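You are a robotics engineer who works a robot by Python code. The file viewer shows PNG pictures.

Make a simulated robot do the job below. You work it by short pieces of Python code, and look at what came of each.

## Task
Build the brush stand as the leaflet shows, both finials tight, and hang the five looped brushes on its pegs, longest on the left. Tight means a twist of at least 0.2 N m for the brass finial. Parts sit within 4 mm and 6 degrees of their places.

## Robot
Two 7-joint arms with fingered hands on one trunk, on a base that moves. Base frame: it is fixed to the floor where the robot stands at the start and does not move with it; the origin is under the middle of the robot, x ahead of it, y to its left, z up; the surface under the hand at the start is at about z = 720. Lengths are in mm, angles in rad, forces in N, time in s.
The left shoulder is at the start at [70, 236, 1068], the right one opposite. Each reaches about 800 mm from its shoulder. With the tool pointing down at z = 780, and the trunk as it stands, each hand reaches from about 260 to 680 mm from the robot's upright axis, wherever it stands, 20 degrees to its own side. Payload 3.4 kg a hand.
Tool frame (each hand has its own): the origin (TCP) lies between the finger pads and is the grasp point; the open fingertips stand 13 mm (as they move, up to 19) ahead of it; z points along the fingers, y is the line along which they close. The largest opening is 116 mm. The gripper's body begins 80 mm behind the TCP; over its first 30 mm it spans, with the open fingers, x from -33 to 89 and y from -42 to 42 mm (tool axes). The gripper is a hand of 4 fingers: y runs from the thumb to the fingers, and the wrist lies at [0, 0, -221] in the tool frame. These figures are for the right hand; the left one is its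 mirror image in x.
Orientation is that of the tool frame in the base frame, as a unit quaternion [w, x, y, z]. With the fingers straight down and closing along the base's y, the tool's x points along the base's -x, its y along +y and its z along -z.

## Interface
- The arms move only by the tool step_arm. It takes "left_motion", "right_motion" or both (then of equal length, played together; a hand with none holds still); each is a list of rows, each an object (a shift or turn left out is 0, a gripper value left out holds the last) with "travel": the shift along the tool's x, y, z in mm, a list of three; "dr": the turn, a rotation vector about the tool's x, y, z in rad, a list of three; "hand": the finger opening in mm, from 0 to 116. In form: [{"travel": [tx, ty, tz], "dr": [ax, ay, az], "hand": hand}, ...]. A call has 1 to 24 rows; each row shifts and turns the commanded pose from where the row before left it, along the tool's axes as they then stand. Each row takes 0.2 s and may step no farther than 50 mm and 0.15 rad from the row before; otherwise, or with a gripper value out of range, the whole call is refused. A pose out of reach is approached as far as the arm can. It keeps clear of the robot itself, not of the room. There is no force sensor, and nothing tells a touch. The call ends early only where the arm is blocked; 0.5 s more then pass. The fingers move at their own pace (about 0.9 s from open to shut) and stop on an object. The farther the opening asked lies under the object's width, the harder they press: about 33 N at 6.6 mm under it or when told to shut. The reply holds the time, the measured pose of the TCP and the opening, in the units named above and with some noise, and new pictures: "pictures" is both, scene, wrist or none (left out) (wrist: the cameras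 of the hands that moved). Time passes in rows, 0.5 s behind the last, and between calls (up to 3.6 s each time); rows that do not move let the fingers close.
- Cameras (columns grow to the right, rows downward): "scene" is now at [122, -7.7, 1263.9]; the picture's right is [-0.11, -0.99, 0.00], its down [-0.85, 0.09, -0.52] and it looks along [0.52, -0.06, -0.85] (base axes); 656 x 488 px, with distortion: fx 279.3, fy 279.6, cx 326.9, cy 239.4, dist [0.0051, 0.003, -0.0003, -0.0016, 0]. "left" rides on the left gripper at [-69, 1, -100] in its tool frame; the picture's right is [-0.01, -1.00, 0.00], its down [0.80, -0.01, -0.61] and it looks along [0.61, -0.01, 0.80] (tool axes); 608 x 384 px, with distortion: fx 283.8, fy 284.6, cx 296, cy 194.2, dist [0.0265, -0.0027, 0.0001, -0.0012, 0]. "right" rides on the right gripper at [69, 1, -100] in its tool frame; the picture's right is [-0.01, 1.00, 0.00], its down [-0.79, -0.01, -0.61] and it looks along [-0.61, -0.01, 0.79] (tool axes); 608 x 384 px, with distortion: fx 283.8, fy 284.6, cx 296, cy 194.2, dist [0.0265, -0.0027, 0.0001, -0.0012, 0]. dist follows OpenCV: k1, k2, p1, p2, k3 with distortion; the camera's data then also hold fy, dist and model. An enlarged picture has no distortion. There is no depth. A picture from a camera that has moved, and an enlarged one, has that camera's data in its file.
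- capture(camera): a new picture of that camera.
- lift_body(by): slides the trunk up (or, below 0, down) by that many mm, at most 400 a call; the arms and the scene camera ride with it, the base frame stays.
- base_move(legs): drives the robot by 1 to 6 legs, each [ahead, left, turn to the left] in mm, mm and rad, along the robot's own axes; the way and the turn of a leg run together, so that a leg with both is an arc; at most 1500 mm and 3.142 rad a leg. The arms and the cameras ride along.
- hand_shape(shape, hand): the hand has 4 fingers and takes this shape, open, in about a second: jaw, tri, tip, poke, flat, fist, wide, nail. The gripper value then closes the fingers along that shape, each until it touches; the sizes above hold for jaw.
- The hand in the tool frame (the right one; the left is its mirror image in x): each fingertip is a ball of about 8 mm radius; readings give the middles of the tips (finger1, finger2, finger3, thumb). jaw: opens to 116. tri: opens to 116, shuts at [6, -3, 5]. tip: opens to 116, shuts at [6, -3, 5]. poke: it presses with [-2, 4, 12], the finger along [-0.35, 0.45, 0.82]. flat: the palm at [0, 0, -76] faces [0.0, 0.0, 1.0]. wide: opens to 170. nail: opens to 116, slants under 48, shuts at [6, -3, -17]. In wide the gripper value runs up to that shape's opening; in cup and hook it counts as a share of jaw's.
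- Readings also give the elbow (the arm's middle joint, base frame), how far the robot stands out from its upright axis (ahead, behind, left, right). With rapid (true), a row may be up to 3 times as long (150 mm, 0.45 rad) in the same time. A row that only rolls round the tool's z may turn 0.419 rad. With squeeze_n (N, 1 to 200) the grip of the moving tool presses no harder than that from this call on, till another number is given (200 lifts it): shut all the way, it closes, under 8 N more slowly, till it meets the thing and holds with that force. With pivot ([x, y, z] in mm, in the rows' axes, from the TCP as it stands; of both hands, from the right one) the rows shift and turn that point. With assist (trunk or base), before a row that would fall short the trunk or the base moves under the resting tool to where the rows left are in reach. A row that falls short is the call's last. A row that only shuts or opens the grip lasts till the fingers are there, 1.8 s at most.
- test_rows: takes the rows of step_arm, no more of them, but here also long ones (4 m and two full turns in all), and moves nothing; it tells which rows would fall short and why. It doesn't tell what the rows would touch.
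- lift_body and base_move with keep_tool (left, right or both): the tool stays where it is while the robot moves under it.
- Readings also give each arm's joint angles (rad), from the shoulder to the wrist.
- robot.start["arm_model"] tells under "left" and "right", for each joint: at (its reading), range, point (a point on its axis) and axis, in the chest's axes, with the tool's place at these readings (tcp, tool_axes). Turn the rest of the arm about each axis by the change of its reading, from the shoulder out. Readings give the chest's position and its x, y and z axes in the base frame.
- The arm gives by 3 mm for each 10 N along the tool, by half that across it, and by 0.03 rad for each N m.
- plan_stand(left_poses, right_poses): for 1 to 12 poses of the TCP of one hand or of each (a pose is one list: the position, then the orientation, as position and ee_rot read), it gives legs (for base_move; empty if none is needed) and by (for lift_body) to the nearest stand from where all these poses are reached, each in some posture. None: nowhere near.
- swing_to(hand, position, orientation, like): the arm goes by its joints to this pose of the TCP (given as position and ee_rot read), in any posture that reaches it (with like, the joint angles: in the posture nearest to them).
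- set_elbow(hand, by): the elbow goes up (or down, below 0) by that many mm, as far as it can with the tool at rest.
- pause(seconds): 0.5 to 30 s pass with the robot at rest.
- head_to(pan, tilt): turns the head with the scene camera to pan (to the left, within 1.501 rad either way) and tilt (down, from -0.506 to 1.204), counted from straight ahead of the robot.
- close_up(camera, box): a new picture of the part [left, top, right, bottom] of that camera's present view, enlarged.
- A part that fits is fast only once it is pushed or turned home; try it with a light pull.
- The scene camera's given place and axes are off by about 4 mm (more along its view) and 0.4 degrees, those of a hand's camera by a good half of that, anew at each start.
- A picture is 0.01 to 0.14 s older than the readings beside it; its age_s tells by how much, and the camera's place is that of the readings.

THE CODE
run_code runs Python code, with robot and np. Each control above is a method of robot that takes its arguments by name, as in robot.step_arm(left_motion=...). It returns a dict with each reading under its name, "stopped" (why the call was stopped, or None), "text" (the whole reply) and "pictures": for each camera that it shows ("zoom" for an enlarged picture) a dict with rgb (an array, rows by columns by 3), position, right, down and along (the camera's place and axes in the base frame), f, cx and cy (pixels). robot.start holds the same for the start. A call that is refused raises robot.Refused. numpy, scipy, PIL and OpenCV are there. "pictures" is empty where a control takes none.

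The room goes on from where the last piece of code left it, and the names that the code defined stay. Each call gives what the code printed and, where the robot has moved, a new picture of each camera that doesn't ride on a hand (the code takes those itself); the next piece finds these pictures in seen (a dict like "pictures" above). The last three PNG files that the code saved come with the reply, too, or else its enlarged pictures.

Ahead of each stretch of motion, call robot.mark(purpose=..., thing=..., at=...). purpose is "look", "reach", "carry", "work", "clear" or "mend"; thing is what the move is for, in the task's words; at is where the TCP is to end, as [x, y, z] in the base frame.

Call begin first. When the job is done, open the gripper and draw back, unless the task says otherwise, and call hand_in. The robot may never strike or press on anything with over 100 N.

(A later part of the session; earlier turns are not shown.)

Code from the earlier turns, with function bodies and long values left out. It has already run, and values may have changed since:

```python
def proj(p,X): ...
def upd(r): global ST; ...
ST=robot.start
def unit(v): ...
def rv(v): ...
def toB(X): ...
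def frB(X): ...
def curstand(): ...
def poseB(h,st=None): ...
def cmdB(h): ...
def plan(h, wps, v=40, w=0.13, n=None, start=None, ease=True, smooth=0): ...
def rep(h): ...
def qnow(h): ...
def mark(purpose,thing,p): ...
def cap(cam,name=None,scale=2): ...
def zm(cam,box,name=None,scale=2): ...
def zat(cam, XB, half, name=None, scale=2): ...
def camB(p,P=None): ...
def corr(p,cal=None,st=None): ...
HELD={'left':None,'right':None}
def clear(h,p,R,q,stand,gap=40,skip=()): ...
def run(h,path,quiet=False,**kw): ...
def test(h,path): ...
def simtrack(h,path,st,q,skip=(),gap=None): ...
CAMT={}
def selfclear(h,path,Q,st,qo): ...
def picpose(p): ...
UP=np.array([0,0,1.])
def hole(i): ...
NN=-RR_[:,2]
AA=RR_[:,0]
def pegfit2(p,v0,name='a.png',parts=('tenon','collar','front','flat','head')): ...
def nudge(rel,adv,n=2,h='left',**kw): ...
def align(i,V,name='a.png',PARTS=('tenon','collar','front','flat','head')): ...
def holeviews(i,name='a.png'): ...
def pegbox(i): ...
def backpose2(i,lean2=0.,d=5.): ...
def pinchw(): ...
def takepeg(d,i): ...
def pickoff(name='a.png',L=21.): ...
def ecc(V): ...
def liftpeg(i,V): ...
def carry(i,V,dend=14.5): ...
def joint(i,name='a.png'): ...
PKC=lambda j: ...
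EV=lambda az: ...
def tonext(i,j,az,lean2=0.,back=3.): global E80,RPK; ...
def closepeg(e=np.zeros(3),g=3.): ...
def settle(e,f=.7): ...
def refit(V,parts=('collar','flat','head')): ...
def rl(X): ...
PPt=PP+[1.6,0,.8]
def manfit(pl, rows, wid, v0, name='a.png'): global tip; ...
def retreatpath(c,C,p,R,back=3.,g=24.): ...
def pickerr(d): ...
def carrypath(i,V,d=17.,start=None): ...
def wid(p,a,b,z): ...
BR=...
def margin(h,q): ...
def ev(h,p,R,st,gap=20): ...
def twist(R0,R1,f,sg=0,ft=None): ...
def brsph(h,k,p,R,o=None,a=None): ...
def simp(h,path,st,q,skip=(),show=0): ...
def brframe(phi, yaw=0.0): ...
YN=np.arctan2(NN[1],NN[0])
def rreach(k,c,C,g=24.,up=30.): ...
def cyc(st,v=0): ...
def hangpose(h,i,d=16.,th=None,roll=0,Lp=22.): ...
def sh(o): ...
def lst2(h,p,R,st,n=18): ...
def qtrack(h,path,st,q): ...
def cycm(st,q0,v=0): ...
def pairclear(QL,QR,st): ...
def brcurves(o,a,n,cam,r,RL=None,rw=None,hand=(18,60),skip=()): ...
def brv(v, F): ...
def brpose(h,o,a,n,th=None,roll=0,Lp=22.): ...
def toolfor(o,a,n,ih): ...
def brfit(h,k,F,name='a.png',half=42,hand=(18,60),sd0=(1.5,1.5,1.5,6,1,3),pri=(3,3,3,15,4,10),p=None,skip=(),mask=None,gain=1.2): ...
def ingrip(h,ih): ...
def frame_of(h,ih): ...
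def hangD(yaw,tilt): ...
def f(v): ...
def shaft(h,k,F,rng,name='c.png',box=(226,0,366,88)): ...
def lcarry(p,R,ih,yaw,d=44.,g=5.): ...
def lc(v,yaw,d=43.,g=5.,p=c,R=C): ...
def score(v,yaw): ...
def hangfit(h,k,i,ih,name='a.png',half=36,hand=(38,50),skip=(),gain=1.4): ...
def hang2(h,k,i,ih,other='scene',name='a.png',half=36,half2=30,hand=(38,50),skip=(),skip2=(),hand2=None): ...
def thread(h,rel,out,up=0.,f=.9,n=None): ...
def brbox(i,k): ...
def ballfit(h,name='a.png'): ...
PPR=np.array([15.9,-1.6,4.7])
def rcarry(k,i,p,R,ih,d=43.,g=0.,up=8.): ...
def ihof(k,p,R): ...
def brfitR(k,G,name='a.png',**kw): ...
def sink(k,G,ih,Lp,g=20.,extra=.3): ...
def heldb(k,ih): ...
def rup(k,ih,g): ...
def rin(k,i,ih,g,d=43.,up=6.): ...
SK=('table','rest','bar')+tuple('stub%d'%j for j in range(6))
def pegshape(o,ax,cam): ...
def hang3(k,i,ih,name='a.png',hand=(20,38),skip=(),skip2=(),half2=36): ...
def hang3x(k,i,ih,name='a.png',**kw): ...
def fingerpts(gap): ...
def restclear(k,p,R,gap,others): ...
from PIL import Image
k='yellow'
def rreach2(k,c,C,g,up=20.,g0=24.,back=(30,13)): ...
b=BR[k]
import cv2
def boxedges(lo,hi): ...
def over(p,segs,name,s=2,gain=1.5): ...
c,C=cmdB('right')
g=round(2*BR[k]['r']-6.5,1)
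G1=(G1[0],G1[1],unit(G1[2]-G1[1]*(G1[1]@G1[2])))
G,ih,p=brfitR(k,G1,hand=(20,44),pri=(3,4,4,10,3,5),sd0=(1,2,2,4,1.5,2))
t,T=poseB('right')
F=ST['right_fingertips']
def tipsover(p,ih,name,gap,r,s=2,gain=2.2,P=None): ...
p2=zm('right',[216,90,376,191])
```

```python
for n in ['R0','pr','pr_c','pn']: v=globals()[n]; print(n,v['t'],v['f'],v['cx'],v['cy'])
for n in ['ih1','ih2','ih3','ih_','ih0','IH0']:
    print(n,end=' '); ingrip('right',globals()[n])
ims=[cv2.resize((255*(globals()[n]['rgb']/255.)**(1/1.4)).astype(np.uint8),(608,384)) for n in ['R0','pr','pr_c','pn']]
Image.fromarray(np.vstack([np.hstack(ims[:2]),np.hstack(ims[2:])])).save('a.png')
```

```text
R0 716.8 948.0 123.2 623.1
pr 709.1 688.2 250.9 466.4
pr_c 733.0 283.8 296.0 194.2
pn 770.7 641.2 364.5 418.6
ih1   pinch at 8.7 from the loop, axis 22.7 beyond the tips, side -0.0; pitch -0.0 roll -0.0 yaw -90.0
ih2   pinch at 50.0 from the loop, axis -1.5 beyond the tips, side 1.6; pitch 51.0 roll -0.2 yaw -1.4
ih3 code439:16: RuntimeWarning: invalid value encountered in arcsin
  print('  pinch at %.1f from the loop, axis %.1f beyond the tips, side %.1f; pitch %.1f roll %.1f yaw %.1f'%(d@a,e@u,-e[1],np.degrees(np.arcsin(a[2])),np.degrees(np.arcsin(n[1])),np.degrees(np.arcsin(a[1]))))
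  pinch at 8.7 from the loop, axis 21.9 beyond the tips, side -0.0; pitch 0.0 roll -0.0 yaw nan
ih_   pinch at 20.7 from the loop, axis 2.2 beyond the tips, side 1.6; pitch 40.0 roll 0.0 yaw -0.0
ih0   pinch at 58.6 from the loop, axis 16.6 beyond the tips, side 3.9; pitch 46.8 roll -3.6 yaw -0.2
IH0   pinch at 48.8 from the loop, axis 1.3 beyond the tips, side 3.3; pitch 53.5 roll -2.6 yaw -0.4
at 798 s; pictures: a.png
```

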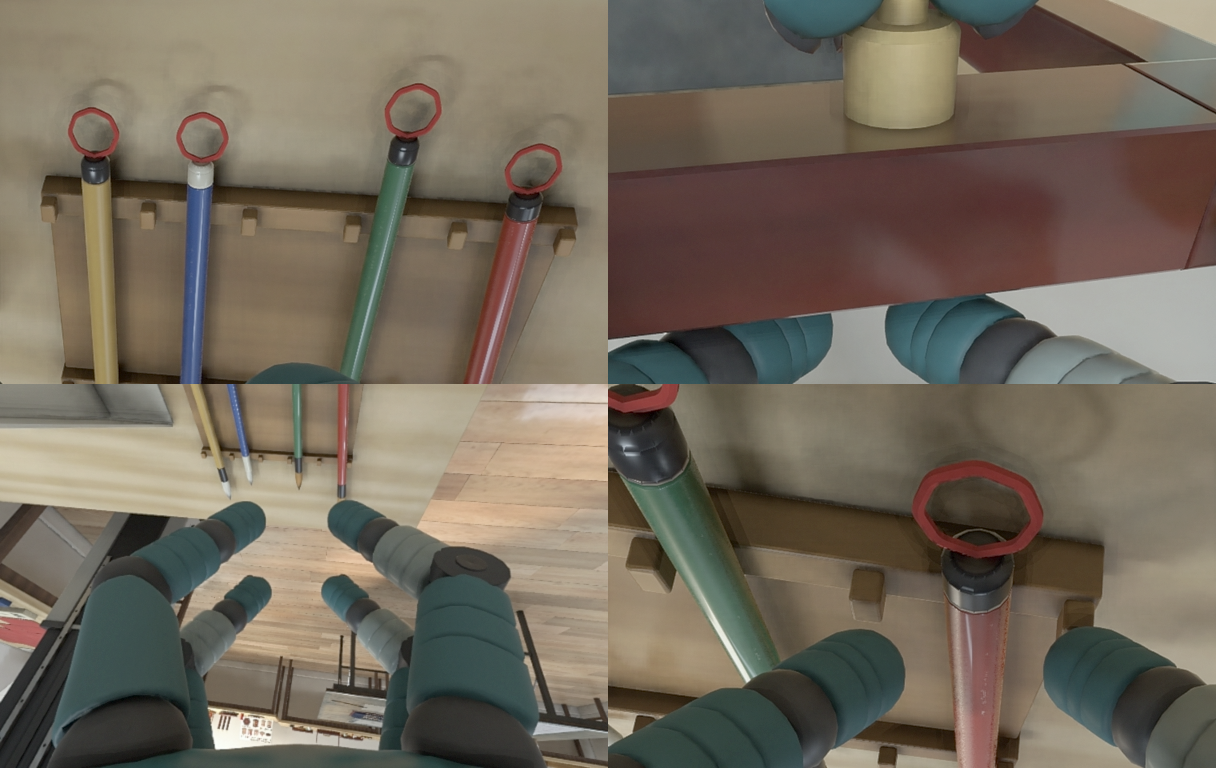

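```python
import linecache,re
c,C=cmdB('right'); mark('mend','yellow brush',c+UP*2)
run('right',[[c,C,8.],[c,C,11.5],[c+UP*1.0,C,15.],[c+UP*2.0,C,19.]])
G,ih,p=brfitR(k,(np.array([-222.,-424.,738.]),np.array([-1.,0,0]),UP),hand=(20,50),pri=(4,4,3,12,1,1),sd0=(2,2,1.5,5,.7,.5)); ingrip('right',ih); print(G[0].round(1),G[1].round(3))
p2=zm('right',[216,70,376,171]); tipsover(p2,ih,'b.png',19,5.5); print(ST['right_fingertips'])
```

```text
right t 800.1 at [-285.16 -423.37  753.7 ] err [-0.44 -0.41 -0.58] rot err mrad [ 5.31 -3.01  5.2 ] gap 18.8 q [1.1, 0.84, -1.73, 1.21, -1.33, 1.73, -1.26] elb [-365. -521. 1075.] chest z 1170.8
  score 8.6 n 68 res 0.13 v [ 1.9 -0.7 -0.   0.1 -0.2 -0.1] sd [0.3 0.  0.2 0.4 0.2 0.5]
  pinch at 57.5 from the loop, axis -0.6 beyond the tips, side 1.2; pitch 46.9 roll -5.2 yaw -0.2
[-220.1 -424.7  738. ] [-1.  0. -0.]
[278. 516.]
[947. 511.]
[636. 525.]
[[19.0, 19.1, 5.0], [-18.7, 17.9, 5.1], [-18.8, -17.8, 5.6], [18.6, -18.2, 5.6]]
at 800 s; pictures: scene, a.png, b.png
```

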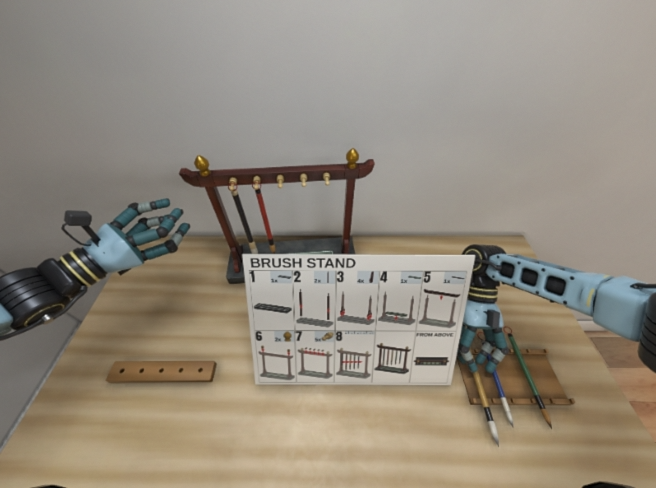

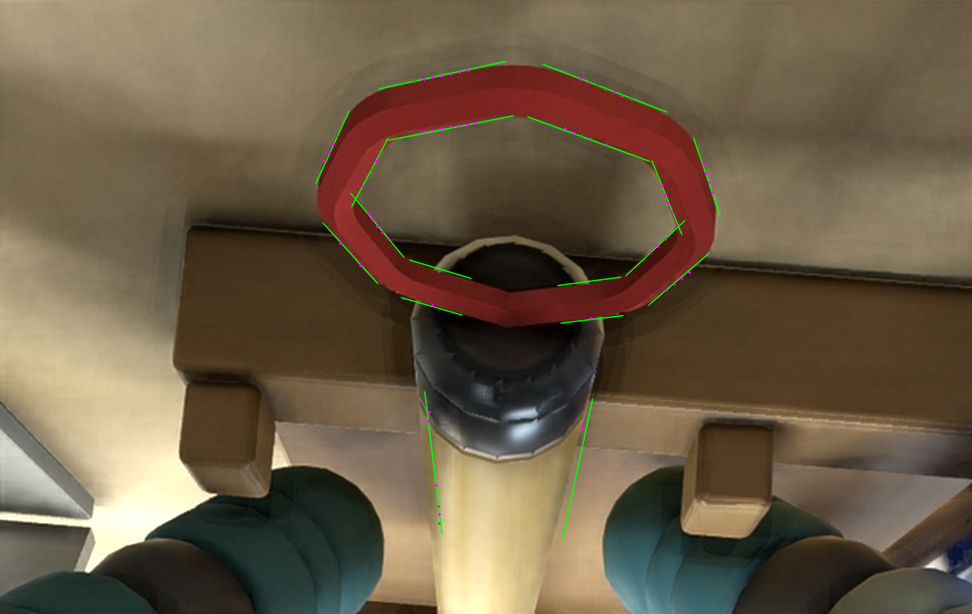

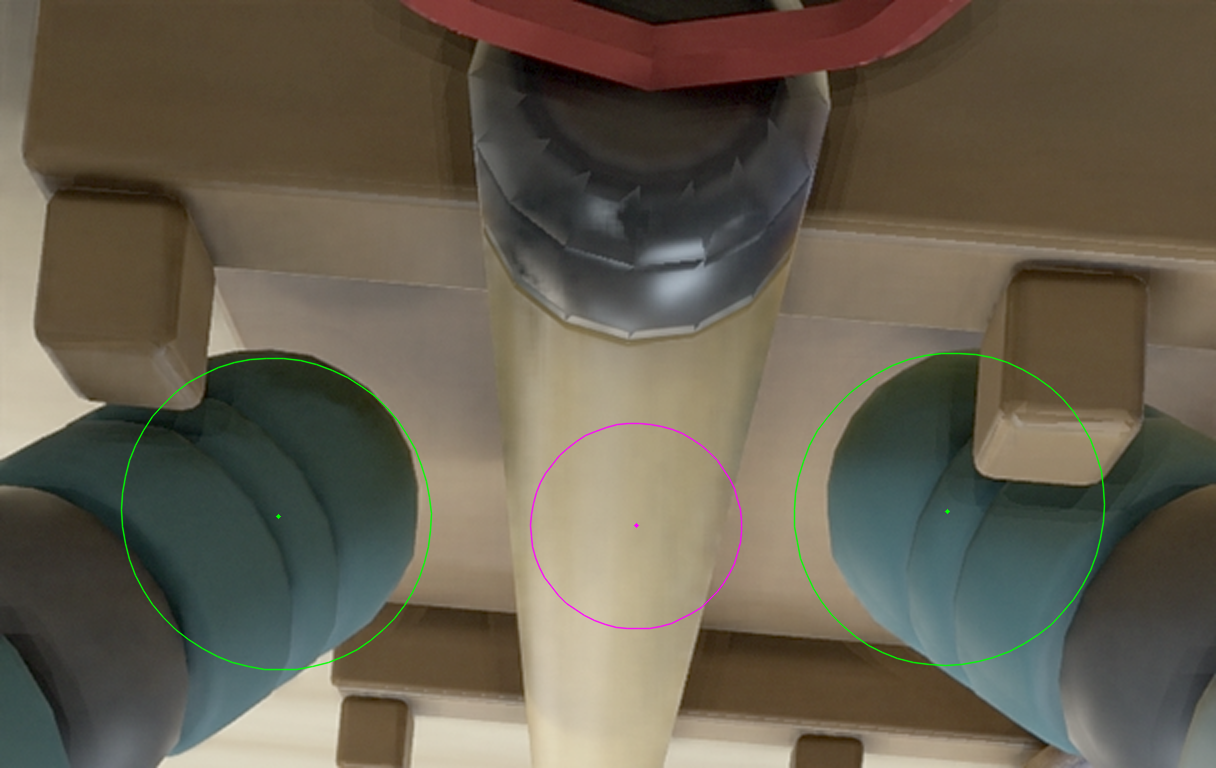

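```python
c,C=cmdB('right'); run('right',[[c+np.array([1.3,0.,1.3]),C,19.]])
G,ih,p=brfitR(k,G,hand=(20,50),pri=(4,4,3,12,2,1),sd0=(1,1,1,3,1,.5)); ingrip('right',ih); print(G[0].round(1),G[1].round(3))
p2=zm('right',[216,70,376,171]); tipsover(p2,ih,'b.png',20.5,5.5); print(ST['right_fingertips'])
```

```text
right t 800.6 at [-285.03 -423.09  754.  ] err [-1.6  -0.12 -1.58] rot err mrad [ 5.31 -3.01  5.2 ] gap 18.3 q [1.1, 0.83, -1.73, 1.21, -1.33, 1.73, -1.26] elb [-364. -518. 1076.] chest z 1170.8
  score 9.0 n 72 res 0.13 v [-0.3  0.2  0.5  0.1 -1.   0.2] sd [0.3 0.  0.2 0.5 0.1 0.5]
  pinch at 56.6 from the loop, axis -0.3 beyond the tips, side 0.5; pitch 46.7 roll -5.4 yaw -1.3
[-220.4 -424.4  738.5] [-1.    0.02  0.  ]
[263. 516.]
[962. 511.]
[622. 519.]
[[18.6, 18.0, 4.7], [-18.7, 17.9, 5.1], [-18.8, -17.8, 5.6], [18.6, -18.2, 5.6]]
at 801 s; pictures: scene, a.png, b.png
```

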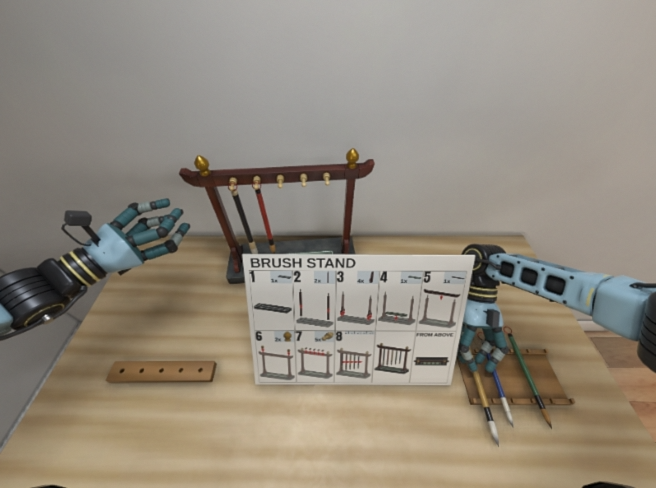

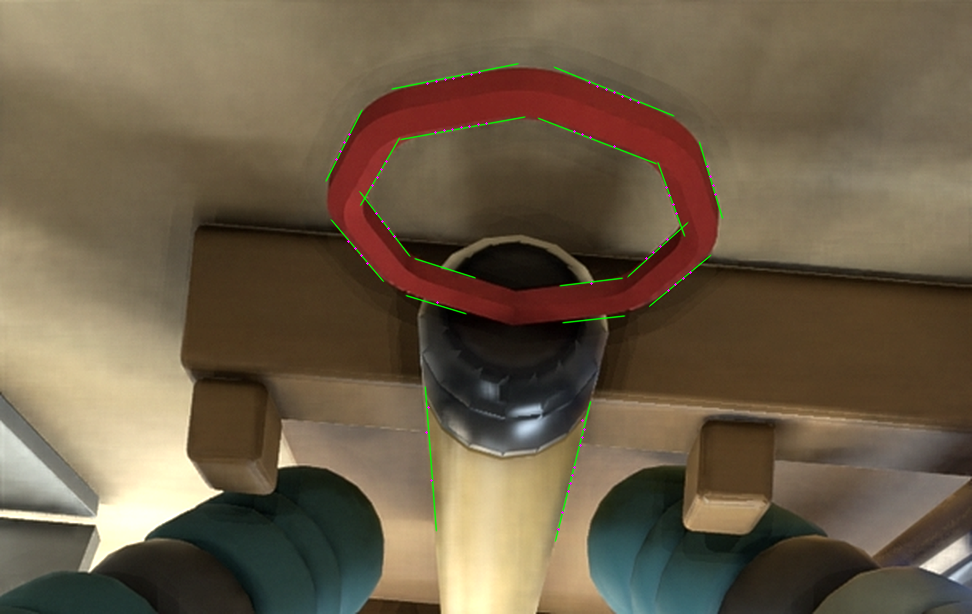

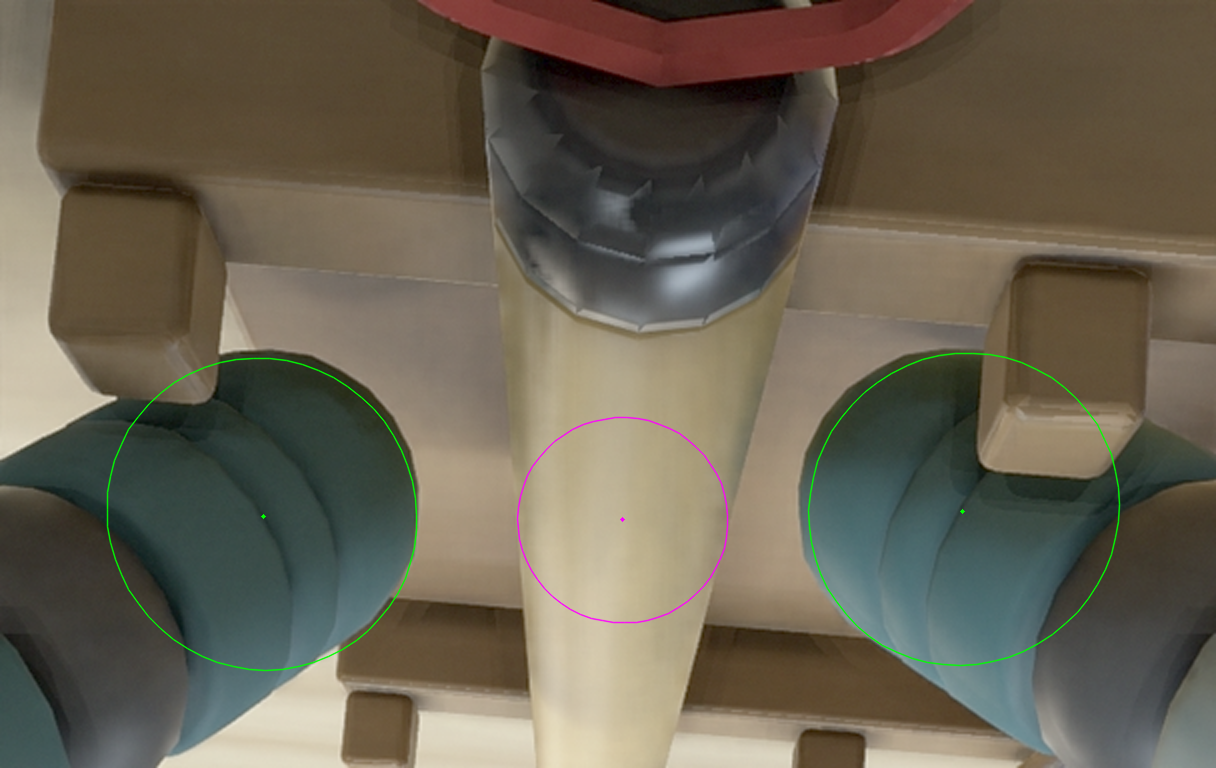

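```python
c,C=cmdB('right'); run('right',[[c+np.array([-.4,0.,1.0]),C,19.]])
G,ih,p=brfitR(k,G,hand=(20,50),pri=(4,4,3,12,2,1),sd0=(1,1,1,3,1,.5)); L_,e_=ingrip('right',ih); print(G[0].round(1),G[1].round(3))
p2=zm('right',[216,70,376,171]); tipsover(p2,ih,'b.png',20.2,5.5); print(ST['right_fingertips'])
```

```text
right t 801.0 at [-285.   -422.89  754.2 ] err [-1.18  0.07 -2.38] rot err mrad [ 5.31 -3.01  5.2 ] gap 18.3 q [1.1, 0.83, -1.73, 1.21, -1.33, 1.73, -1.26] elb [-364. -518. 1076.] chest z 1170.8
  score 9.3 n 74 res 0.14 v [-0.2  0.1  0.1 -0.1 -0.   0.3] sd [0.3 0.  0.2 0.5 0.1 0.4]
  pinch at 56.4 from the loop, axis -0.5 beyond the tips, side 0.6; pitch 46.4 roll -5.2 yaw -1.4
[-220.6 -424.4  738.5] [-1.    0.02  0.01]
[266. 516.]
[959. 511.]
[623. 523.]
[[18.6, 18.0, 4.7], [-18.7, 17.9, 5.1], [-18.8, -17.8, 5.6], [18.6, -18.2, 5.6]]
at 801 s; pictures: scene, a.png, b.png
```

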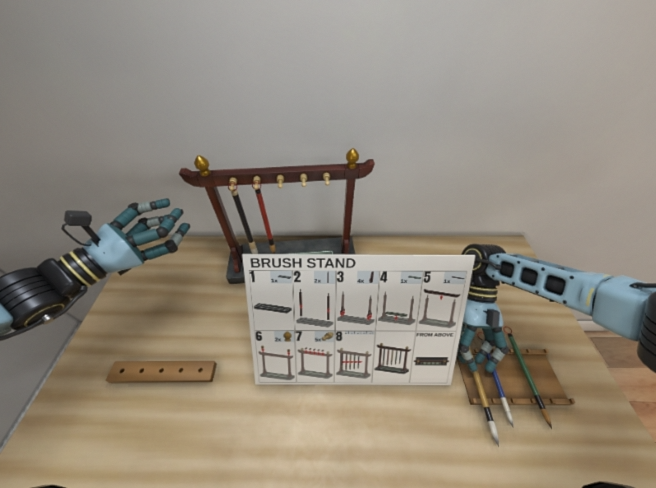

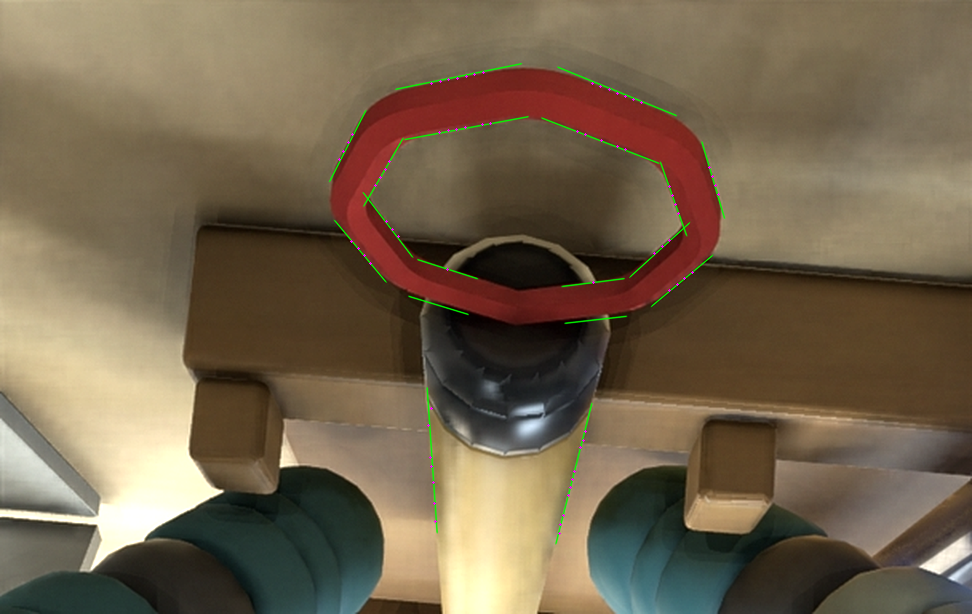

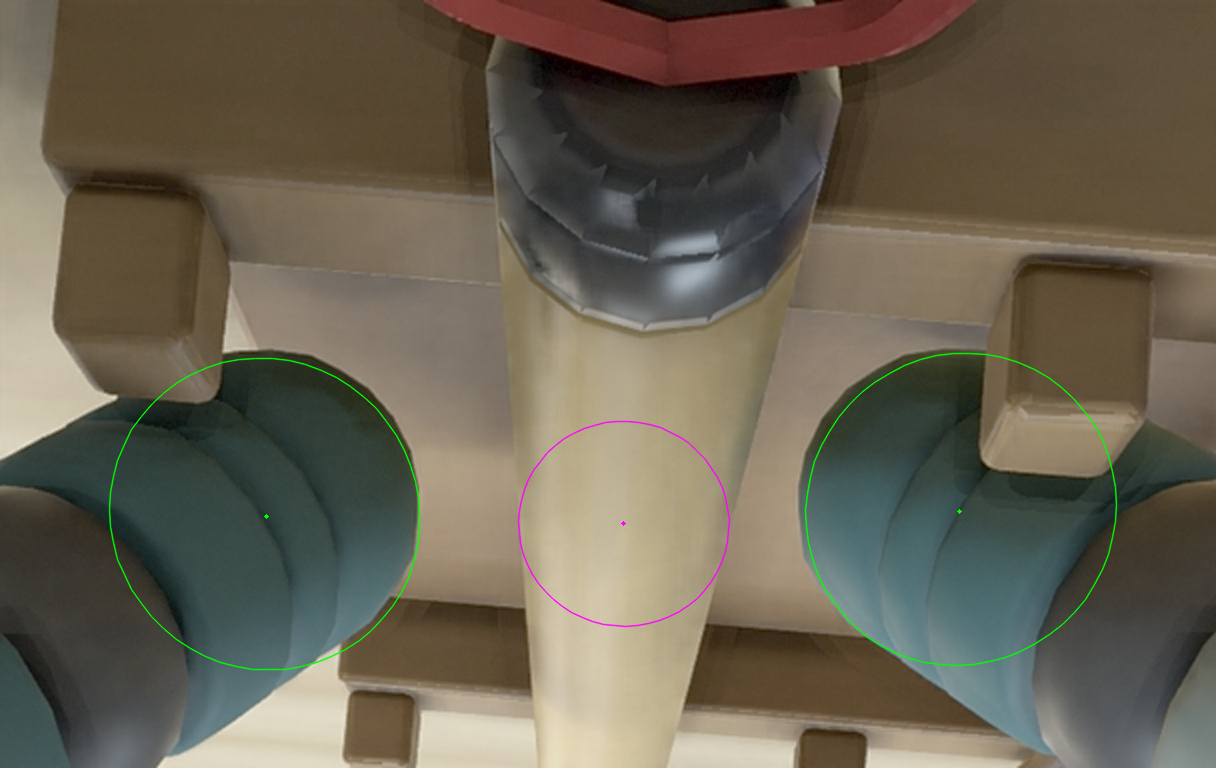

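```python
upd(robot.pause(seconds=1.0)); rep('right')
G,ih,p=brfitR(k,G,None,hand=(20,50),pri=(4,4,3,12,2,1),sd0=(1,1,1,3,1,.5)); L_,e_=ingrip('right',ih); print(G[0].round(1),G[1].round(3))
p2=zm('right',[216,70,376,171]); tipsover(p2,ih,'b.png',20.2,5.5); print(ST['right_fingertips']); zat('scene',np.array([-250,-400,800.]),110,'a.png');
```

```text
right t 802.0 at [-285.29 -422.75  755.1 ] err [-1.46  0.21 -1.48] rot err mrad [ 4.52 -2.88  3.37] gap 18.3 q [1.1, 0.83, -1.73, 1.21, -1.33, 1.73, -1.25] elb [-364. -518. 1076.] chest z 1170.8
  score 9.1 n 81 res 0.14 v [ 0.8  0.9 -0.3 -0.  -0.2  0. ] sd [0.3 0.  0.2 0.4 0.1 0.4]
  pinch at 56.5 from the loop, axis 0.2 beyond the tips, side 0.8; pitch 46.5 roll -5.2 yaw -1.4
[-219.8 -423.5  738.3] [-1.    0.02  0.01]
[266. 516.]
[959. 511.]
[628. 510.]
[[18.6, 18.0, 4.7], [-18.7, 17.9, 5.1], [-18.8, -17.8, 5.6], [18.6, -18.2, 5.6]]
at 802 s; pictures: scene, b.png, a.png
```

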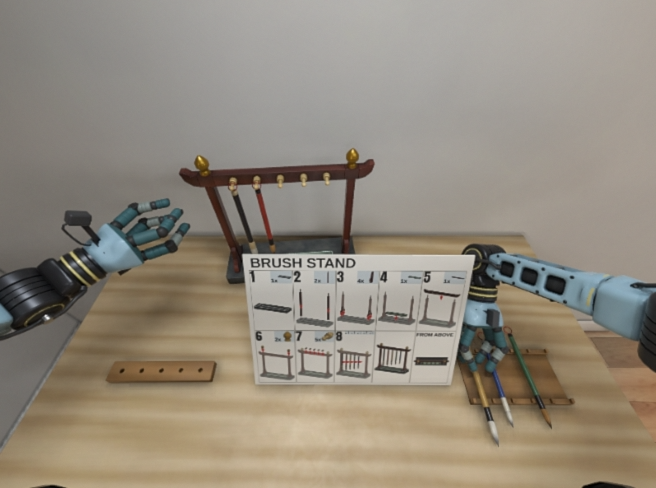

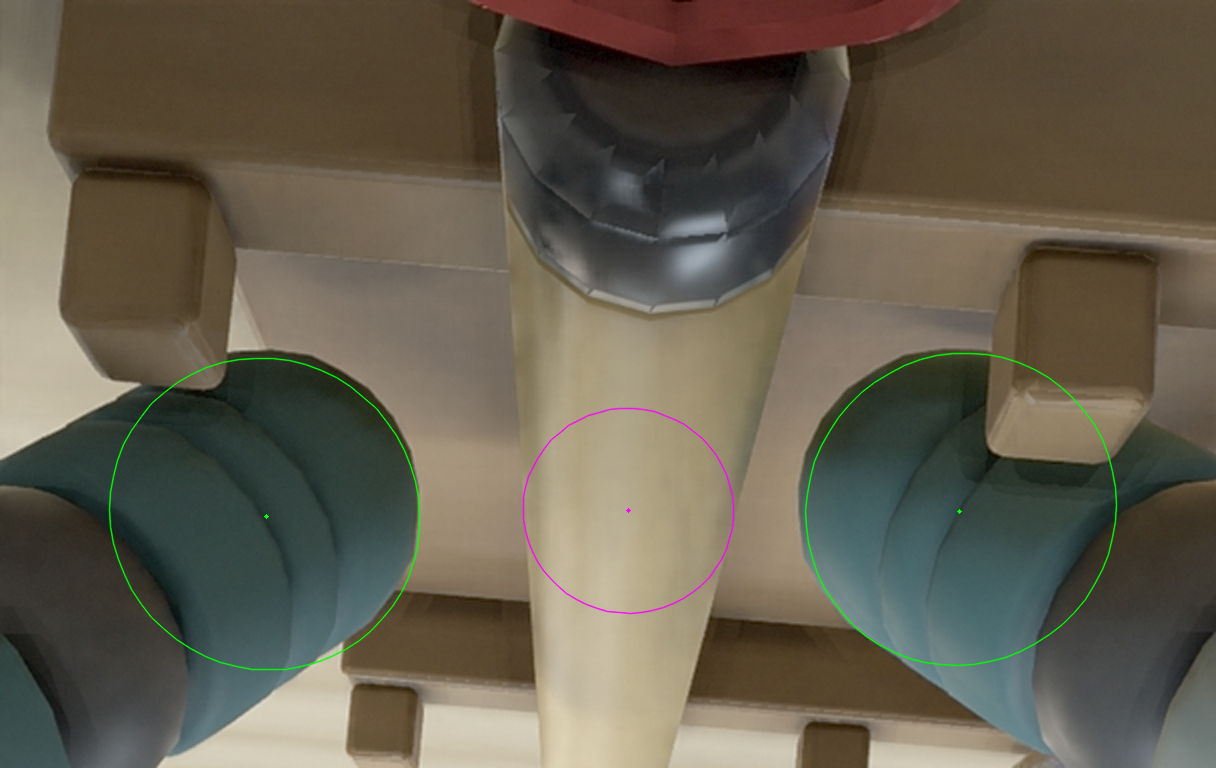

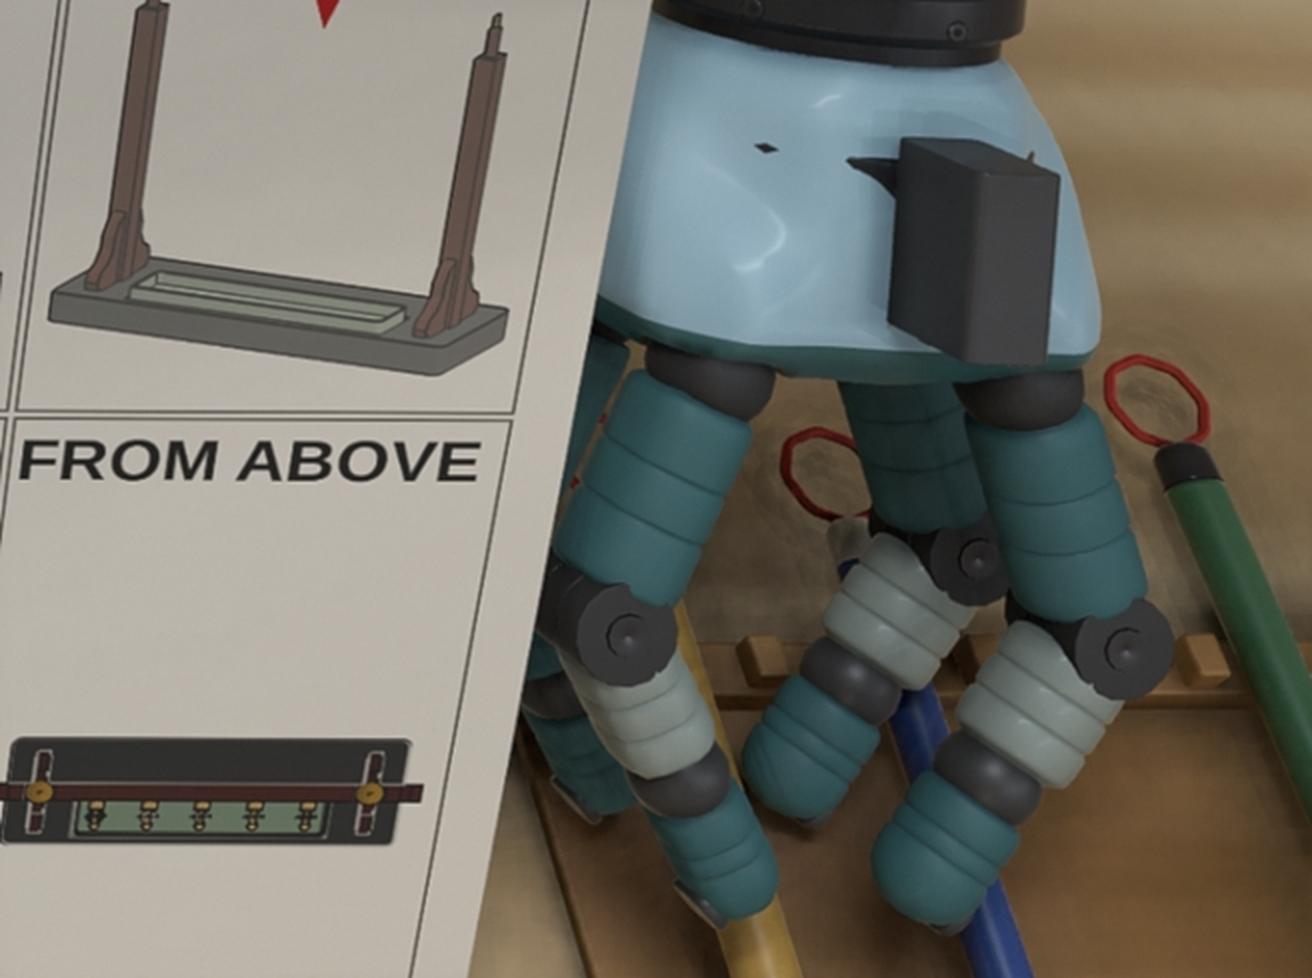

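```python
c,C=cmdB('right'); c=c-UP*.6; mark('reach','yellow brush',c); run('right',[[c,C,4.5]]*4,squeeze_n=20); print(ST['right_fingertips'])
G,ih,p=brfitR(k,G,hand=(20,44),pri=(3,4,3,10,4,5),sd0=(1,2.5,1.5,3,2,2)); L_,e_=ingrip('right',ih); print(G[0].round(1),G[1].round(3))
p2=zm('right',[216,70,376,171]); tipsover(p2,ih,'b.png',8.,5.5)
```

```text
right t 803.4 at [-285.29 -422.75  755.2 ] err [-1.46  0.21 -0.78] rot err mrad [ 2.69 -2.8   4.17] gap 7.2 q [1.1, 0.83, -1.73, 1.21, -1.33, 1.73, -1.25] elb [-366. -519. 1076.] chest z 1170.8
[[18.7, 11.8, 4.2], [-19.5, 6.2, 2.5], [-19.5, -5.7, 2.6], [18.5, -10.6, 4.0]]
  score 9.0 n 72 res 0.14 v [ 0.7 -0.1  1.1 -3.7 -0.3 -0.2] sd [0.3 0.  0.2 0.4 0.1 0.5]
  pinch at 57.2 from the loop, axis -0.7 beyond the tips, side 0.5; pitch 46.6 roll -1.5 yaw -1.7
[-219.  -423.6  739.4] [-1.    0.03  0.01]
[383. 515.]
[842. 512.]
[621. 526.]
at 803 s; pictures: scene, a.png, b.png
```

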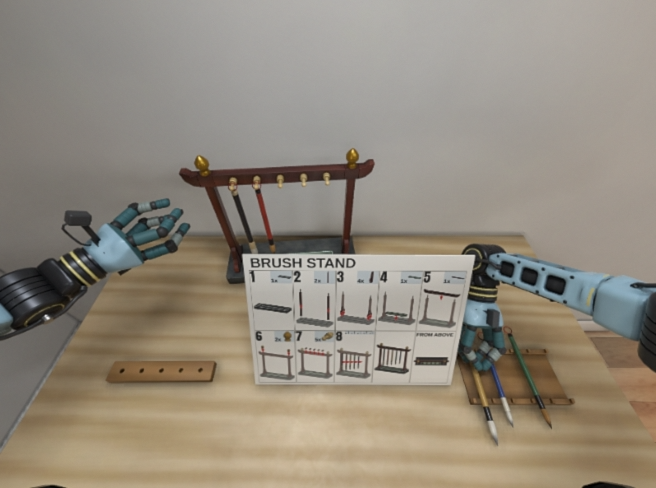

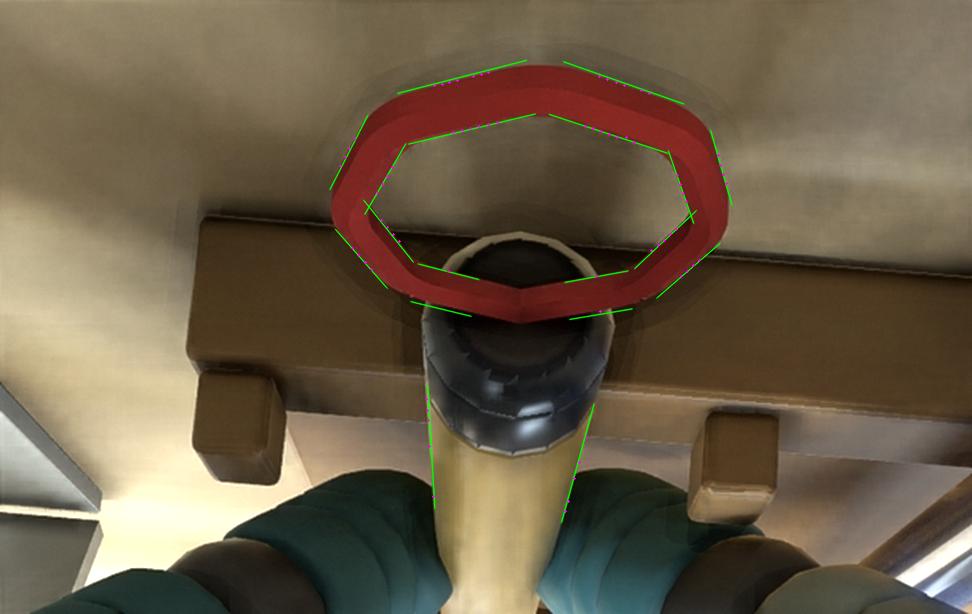

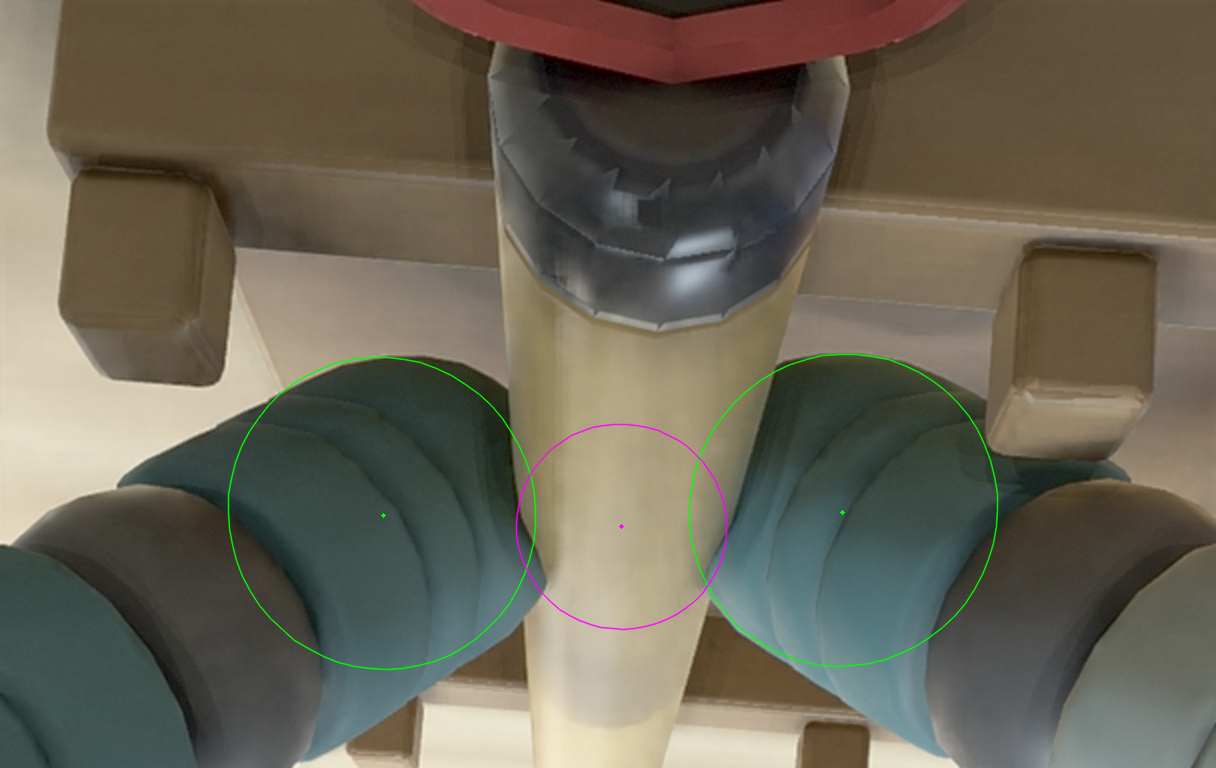

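```python
g=4.5; c,C=cmdB('right'); mark('carry','yellow brush',toolfor(hole(2)-NN*17,-UP,-NN,ih)[0]); run('right',[[c+UP*z,C,g] for z in (4,11,19)])
G,ih2,p=brfitR(k,frame_of('right',ih),hand=(20,38),pri=(4,4,4,10,4,12),sd0=(1,1,2.5,3,1,5)); ingrip('right',ih2); print(ST['right_fingertips'])
p2=zm('right',[216,70,376,171]); tipsover(p2,ih2,'b.png',6.4,5.5); zat('scene',b['o']+b['a']*110,170,'c.png')
HELD['right']=heldb(k,ih2); P=rup(k,ih2,g); st=curstand(); Q=simp('right',P,st,qnow('right'),skip=SK); print(selfclear('right',P,Q,st,qnow('left')))
```

```text
right t 804.6 at [-284.26 -422.58  774.3 ] err [-0.43  0.38 -0.68] rot err mrad [ 3.65 -4.59  1.51] gap 7.4 q [1.14, 0.88, -1.72, 1.29, -1.32, 1.76, -1.22] elb [-368. -528. 1084.] chest z 1170.8
  score 8.6 n 64 res 0.16 v [ 0.2 -2.5 -0.2 -0.2  0.3 -2.3] sd [0.3 0.  0.2 0.4 0.2 0.5]
  pinch at 57.3 from the loop, axis -0.3 beyond the tips, side 0.6; pitch 48.9 roll -1.5 yaw -1.3
[[18.7, 11.8, 4.2], [-19.5, 6.2, 2.5], [-19.5, -5.7, 2.6], [18.5, -10.6, 4.0]]
[398. 515.]
[827. 512.]
[625. 519.]
right 16 ok True margin 0.2 maxstep 0.12 {'leaf': (18, 'hand', 0)} end [ 1.45  1.49 -1.5   2.15 -2.05  1.04 -0.82]
{'trunk': 193, 'own': 138, 'other': 578, 'hand-other': 538}
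at 805 s; pictures: scene, a.png, b.png, c.png
```

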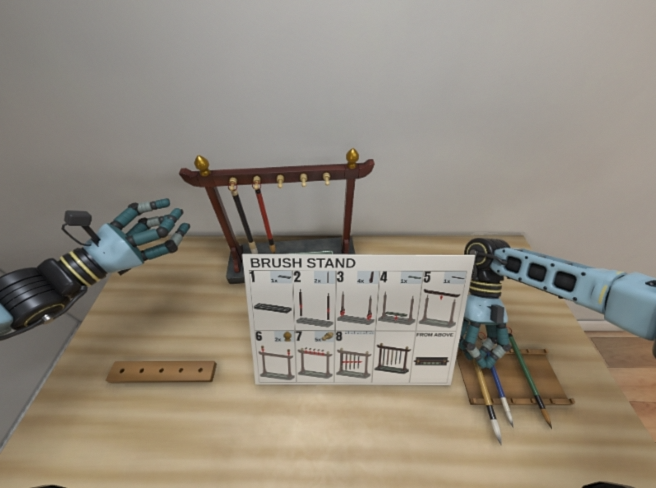

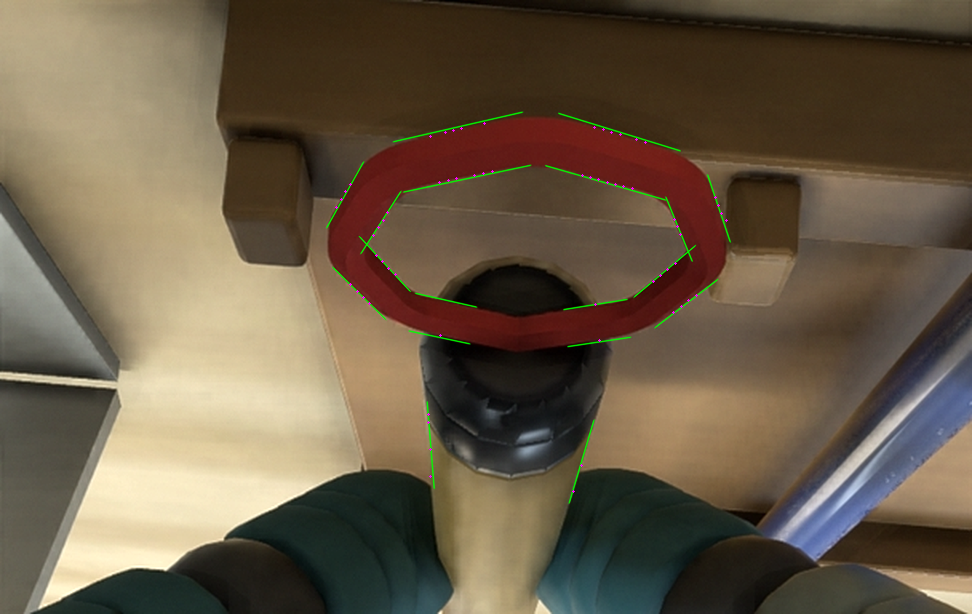

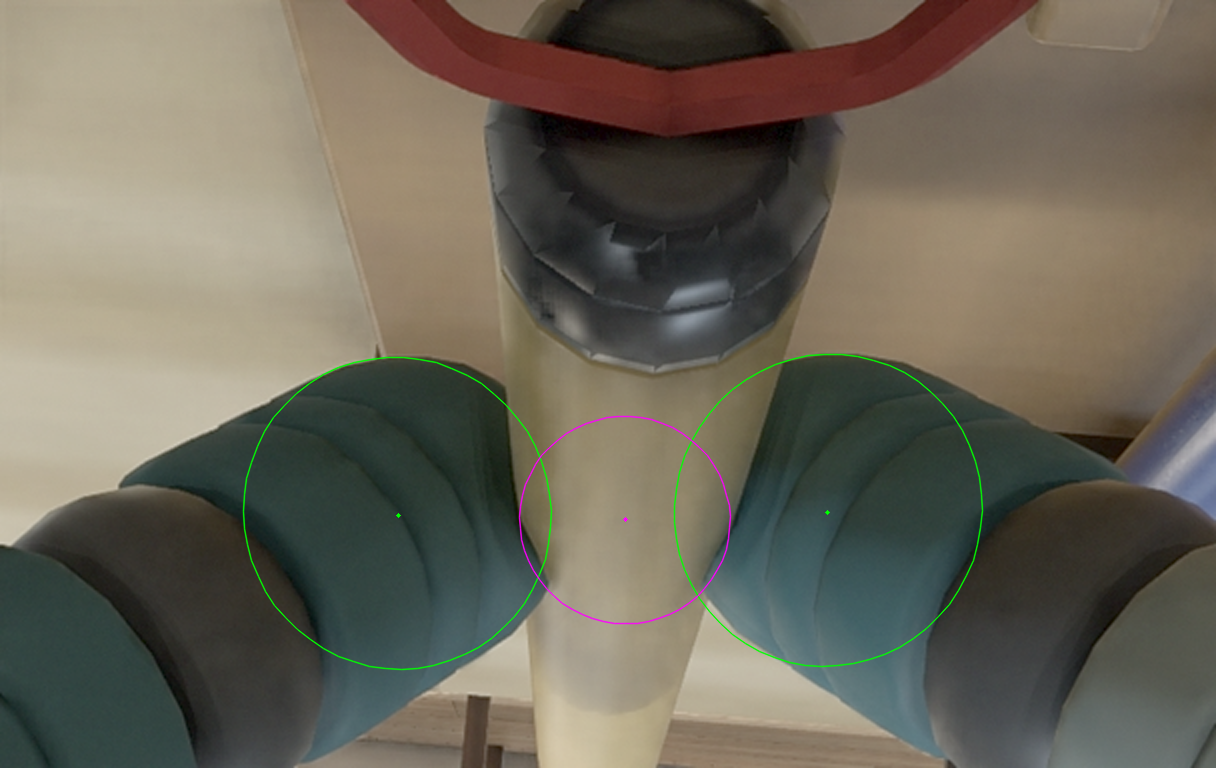

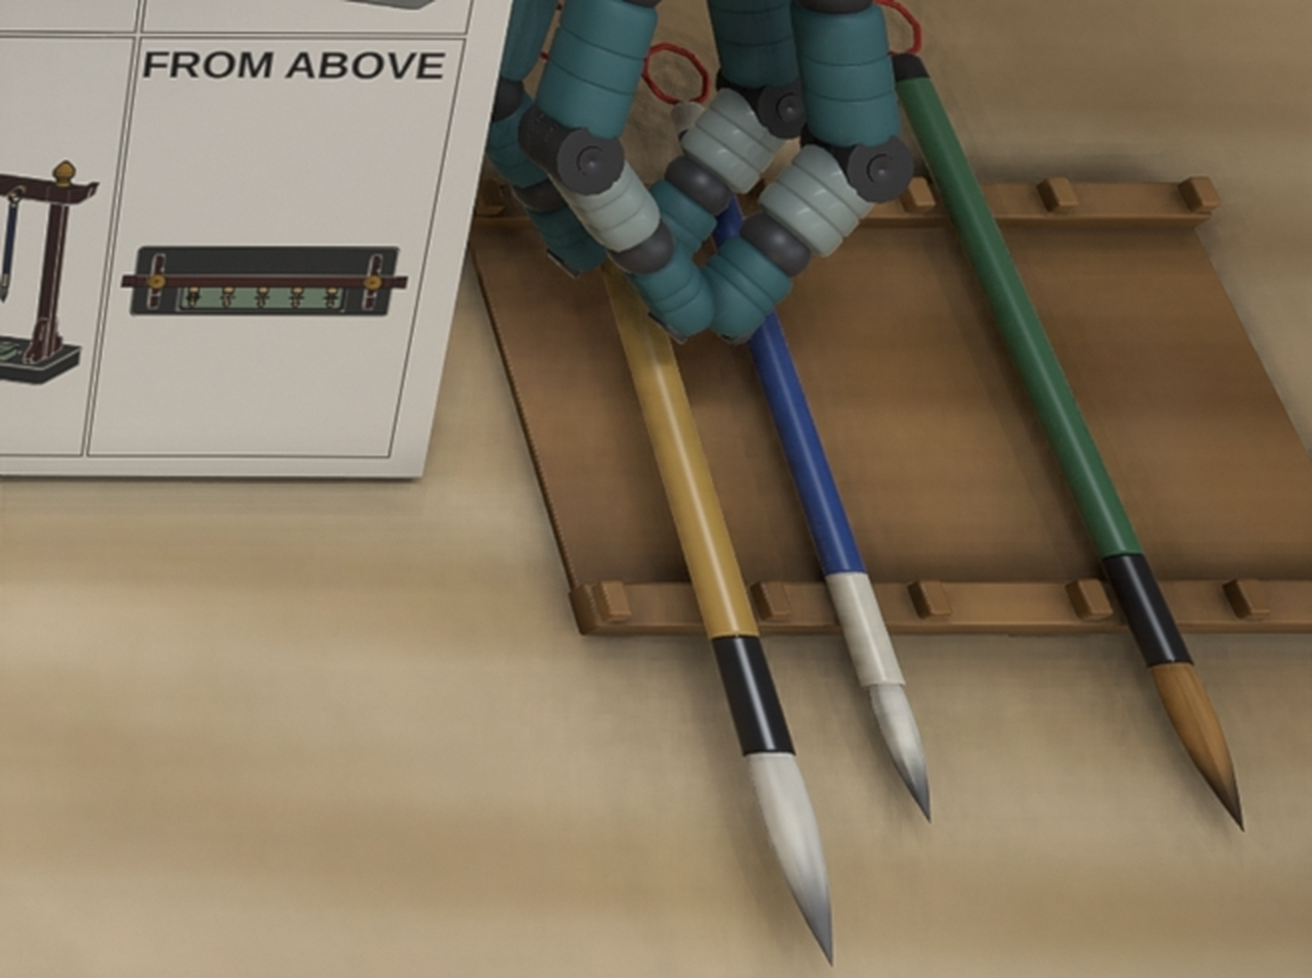

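```python
def rin2(k,i,ih,g,d=43.,up=6.,tilt=0.,start=None):
    tp=lambda o,a,n:toolfor(o,a,n,ih)+(g,); H=hole(i); Rt=rv(-AA*np.radians(tilt)); a,n=Rt@-UP,Rt@-NN
    return plan('right',[tp(np.array([-54,-320,1048+up]),*brframe(90-tilt,YN*.6)),tp(H-NN*60+AA*45+UP*(9+up),a,n),tp(H-NN*(d+8)+UP*1,a,n),tp(H-NN*d,a,n)],v=38,w=.11,smooth=2,start=start)
for tilt in (0,3):
    P2=rin2(k,2,ih2,g,tilt=tilt,start=P[-1][:2]); Rt=rv(-AA*np.radians(tilt)); print('tip dir',(Rt@-UP).round(3))
    P2=P2+[list(toolfor(hole(2)-NN*17+UP*u,Rt@-UP,Rt@-NN,ih2))+[g] for u in (0,-5.5)]
    Q2=simp('right',P2,st,Q[-1],skip=SK); print(selfclear('right',P2,Q2,st,qnow('left')), [clear('right',p_,R_,q_,st,10,SK)['leaf'][0] for (p_,R_,_),q_ in zip(P2,Q2)])
```

```text
tip dir [ 0.  0. -1.]
right 15 ok True margin 0.35 maxstep 0.13 {'leaf': (13, 'hand', 12), 'rail2': (6, 'held', 13), 'rail3': (-2, 'held', 13), 'peg4': (24, 'held', 9), 'peg3': (9, 'hand', 13), 'peg2': (-10, 'held', 13), 'peg1': (12, 'hand', 13), 'br1': (12, 'hand', 13)} end [ 1.44  0.02 -1.56  1.37 -2.39  1.35 -0.26]
{'trunk': 374, 'own': 138, 'other': 163, 'hand-other': 118} [33, 35, 35, 35, 35, 34, 32, 30, 29, 27, 23, 17, 13, 30, 27]
tip dir [-0.05 -0.01 -1.  ]
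right 15 ok True margin 0.36 maxstep 0.13 {'leaf': (19, 'hand', 12), 'rail2': (6, 'held', 13), 'rail3': (-2, 'held', 13), 'peg4': (24, 'held', 9), 'peg3': (9, 'hand', 13), 'peg2': (-10, 'held', 13), 'peg1': (12, 'hand', 13), 'br1': (12, 'hand', 13)} end [ 1.46  0.01 -1.56  1.34 -2.32  1.36 -0.29]
{'trunk': 366, 'own': 138, 'other': 163, 'hand-other': 119} [32, 35, 40, 41, 41, 40, 38, 37, 35, 33, 29, 23, 19, 33, 30]
at 805 s; pictures: none, as the robot has not moved
```

```python
assert test('right',P); run('right',P)
G,ih,p=brfitR(k,frame_of('right',ih2),hand=(20,38),pri=(4,4,4,10,4,12),sd0=(1,1,2.5,3,1,4)); L_,e_=ingrip('right',ih); print(ST['right_fingertips'])
assert np.linalg.norm(e_)<2.6 and abs(L_-57.3)<2
HELD['right']=heldb(k,ih); P=rin2(k,2,ih,g,d=42.,tilt=1.); ok,mj,w,Q=simtrack('right',P,curstand(),qnow('right'),gap=10); sc=selfclear('right',P,Q,curstand(),qnow('left')); print(len(P),ok,mj,w,sc)
assert ok and w.get('leaf',(99,))[0]>11 and sc['hand-other']>15 and all(v[0]>8 for k_,v in w.items() if k_!='peg2') and test('right',P)
run('right',P)
rel,ih=hang3x(k,2,ih); print(ST['right_fingertips']); cap('right','b.png'); cap('left','c.png');
```

```text
every row is in reach
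right t 808.2 at [-104.54 -441.72  978.7 ] err [-0.37 -0.22 -0.27] rot err mrad [-1.12  3.88 -3.73] gap 7.0 q [1.39, 1.49, -1.43, 2.16, -2.05, 1.05, -0.82] elb [-498. -607. 1168.] chest z 1170.8
  score 10.0 n 65 res 0.13 v [ 0.6 -1.3  0.4  0.2  0.5  0.4] sd [0.2 0.  0.4 0.4 0.2 0.5]
  pinch at 57.3 from the loop, axis -0.2 beyond the tips, side 0.4; pitch 48.3 roll -1.7 yaw -0.7
[[19.1, 11.5, 3.8], [-19.5, 6.2, 2.5], [-19.5, -5.7, 2.6], [18.5, -10.6, 4.0]]
13 True 0.35 {'leaf': (14, 'hand', 12), 'rail2': (31, 'held', 12), 'rail3': (23, 'held', 12), 'peg4': (24, 'held', 9), 'peg3': (16, 'held', 10), 'peg2': (0, 'held', 12), 'peg1': (32, 'hand', 12), 'br1': (23, 'hand', 12)} {'trunk': 374, 'own': 139, 'other': 163, 'hand-other': 120}
every row is in reach
right t 812.0 at [-58.15 -12.86 964.7 ] err [ 2.12 -2.73  0.19] rot err mrad [ 8.65 -3.67  0.11] gap 7.0 q [1.45, 0.08, -1.56, 1.53, -2.4, 1.4, -0.19] elb [-273. -330. 1137.] chest z 1172.0
  score 9.3 n 74 res 0.14 v [ 0.2 -0.7 -0.3 -0.6  0.3 -0.2] sd [0.2 0.  0.3 0.4 0.2 0.5]
  score 9.1 n 74 res 0.13 v [-0.1 -1.  -0.1  0.2  0.1 -0.3] sd [0.2 0.  0.3 0.4 0.2 0.5]
  peg [-1.1  0.1 -1.5] [0.1 0.6 1.4] side-view shift [-0.5  0.7] res 0.26 | loop right/up/out [ 4.44  1.43 39.24] loop yaw 0.7 tilt (tip out, tip right) [ 0.7 -0.1]
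  pinch at 57.3 from the loop, axis 0.2 beyond the tips, side 0.4; pitch 48.5 roll -1.1 yaw -0.4
[[19.1, 11.5, 3.8], [-19.5, 6.2, 2.5], [-19.5, -5.7, 2.6], [18.5, -10.6, 4.0]]
at 812 s; pictures: scene, a.png, b.png, c.png
```

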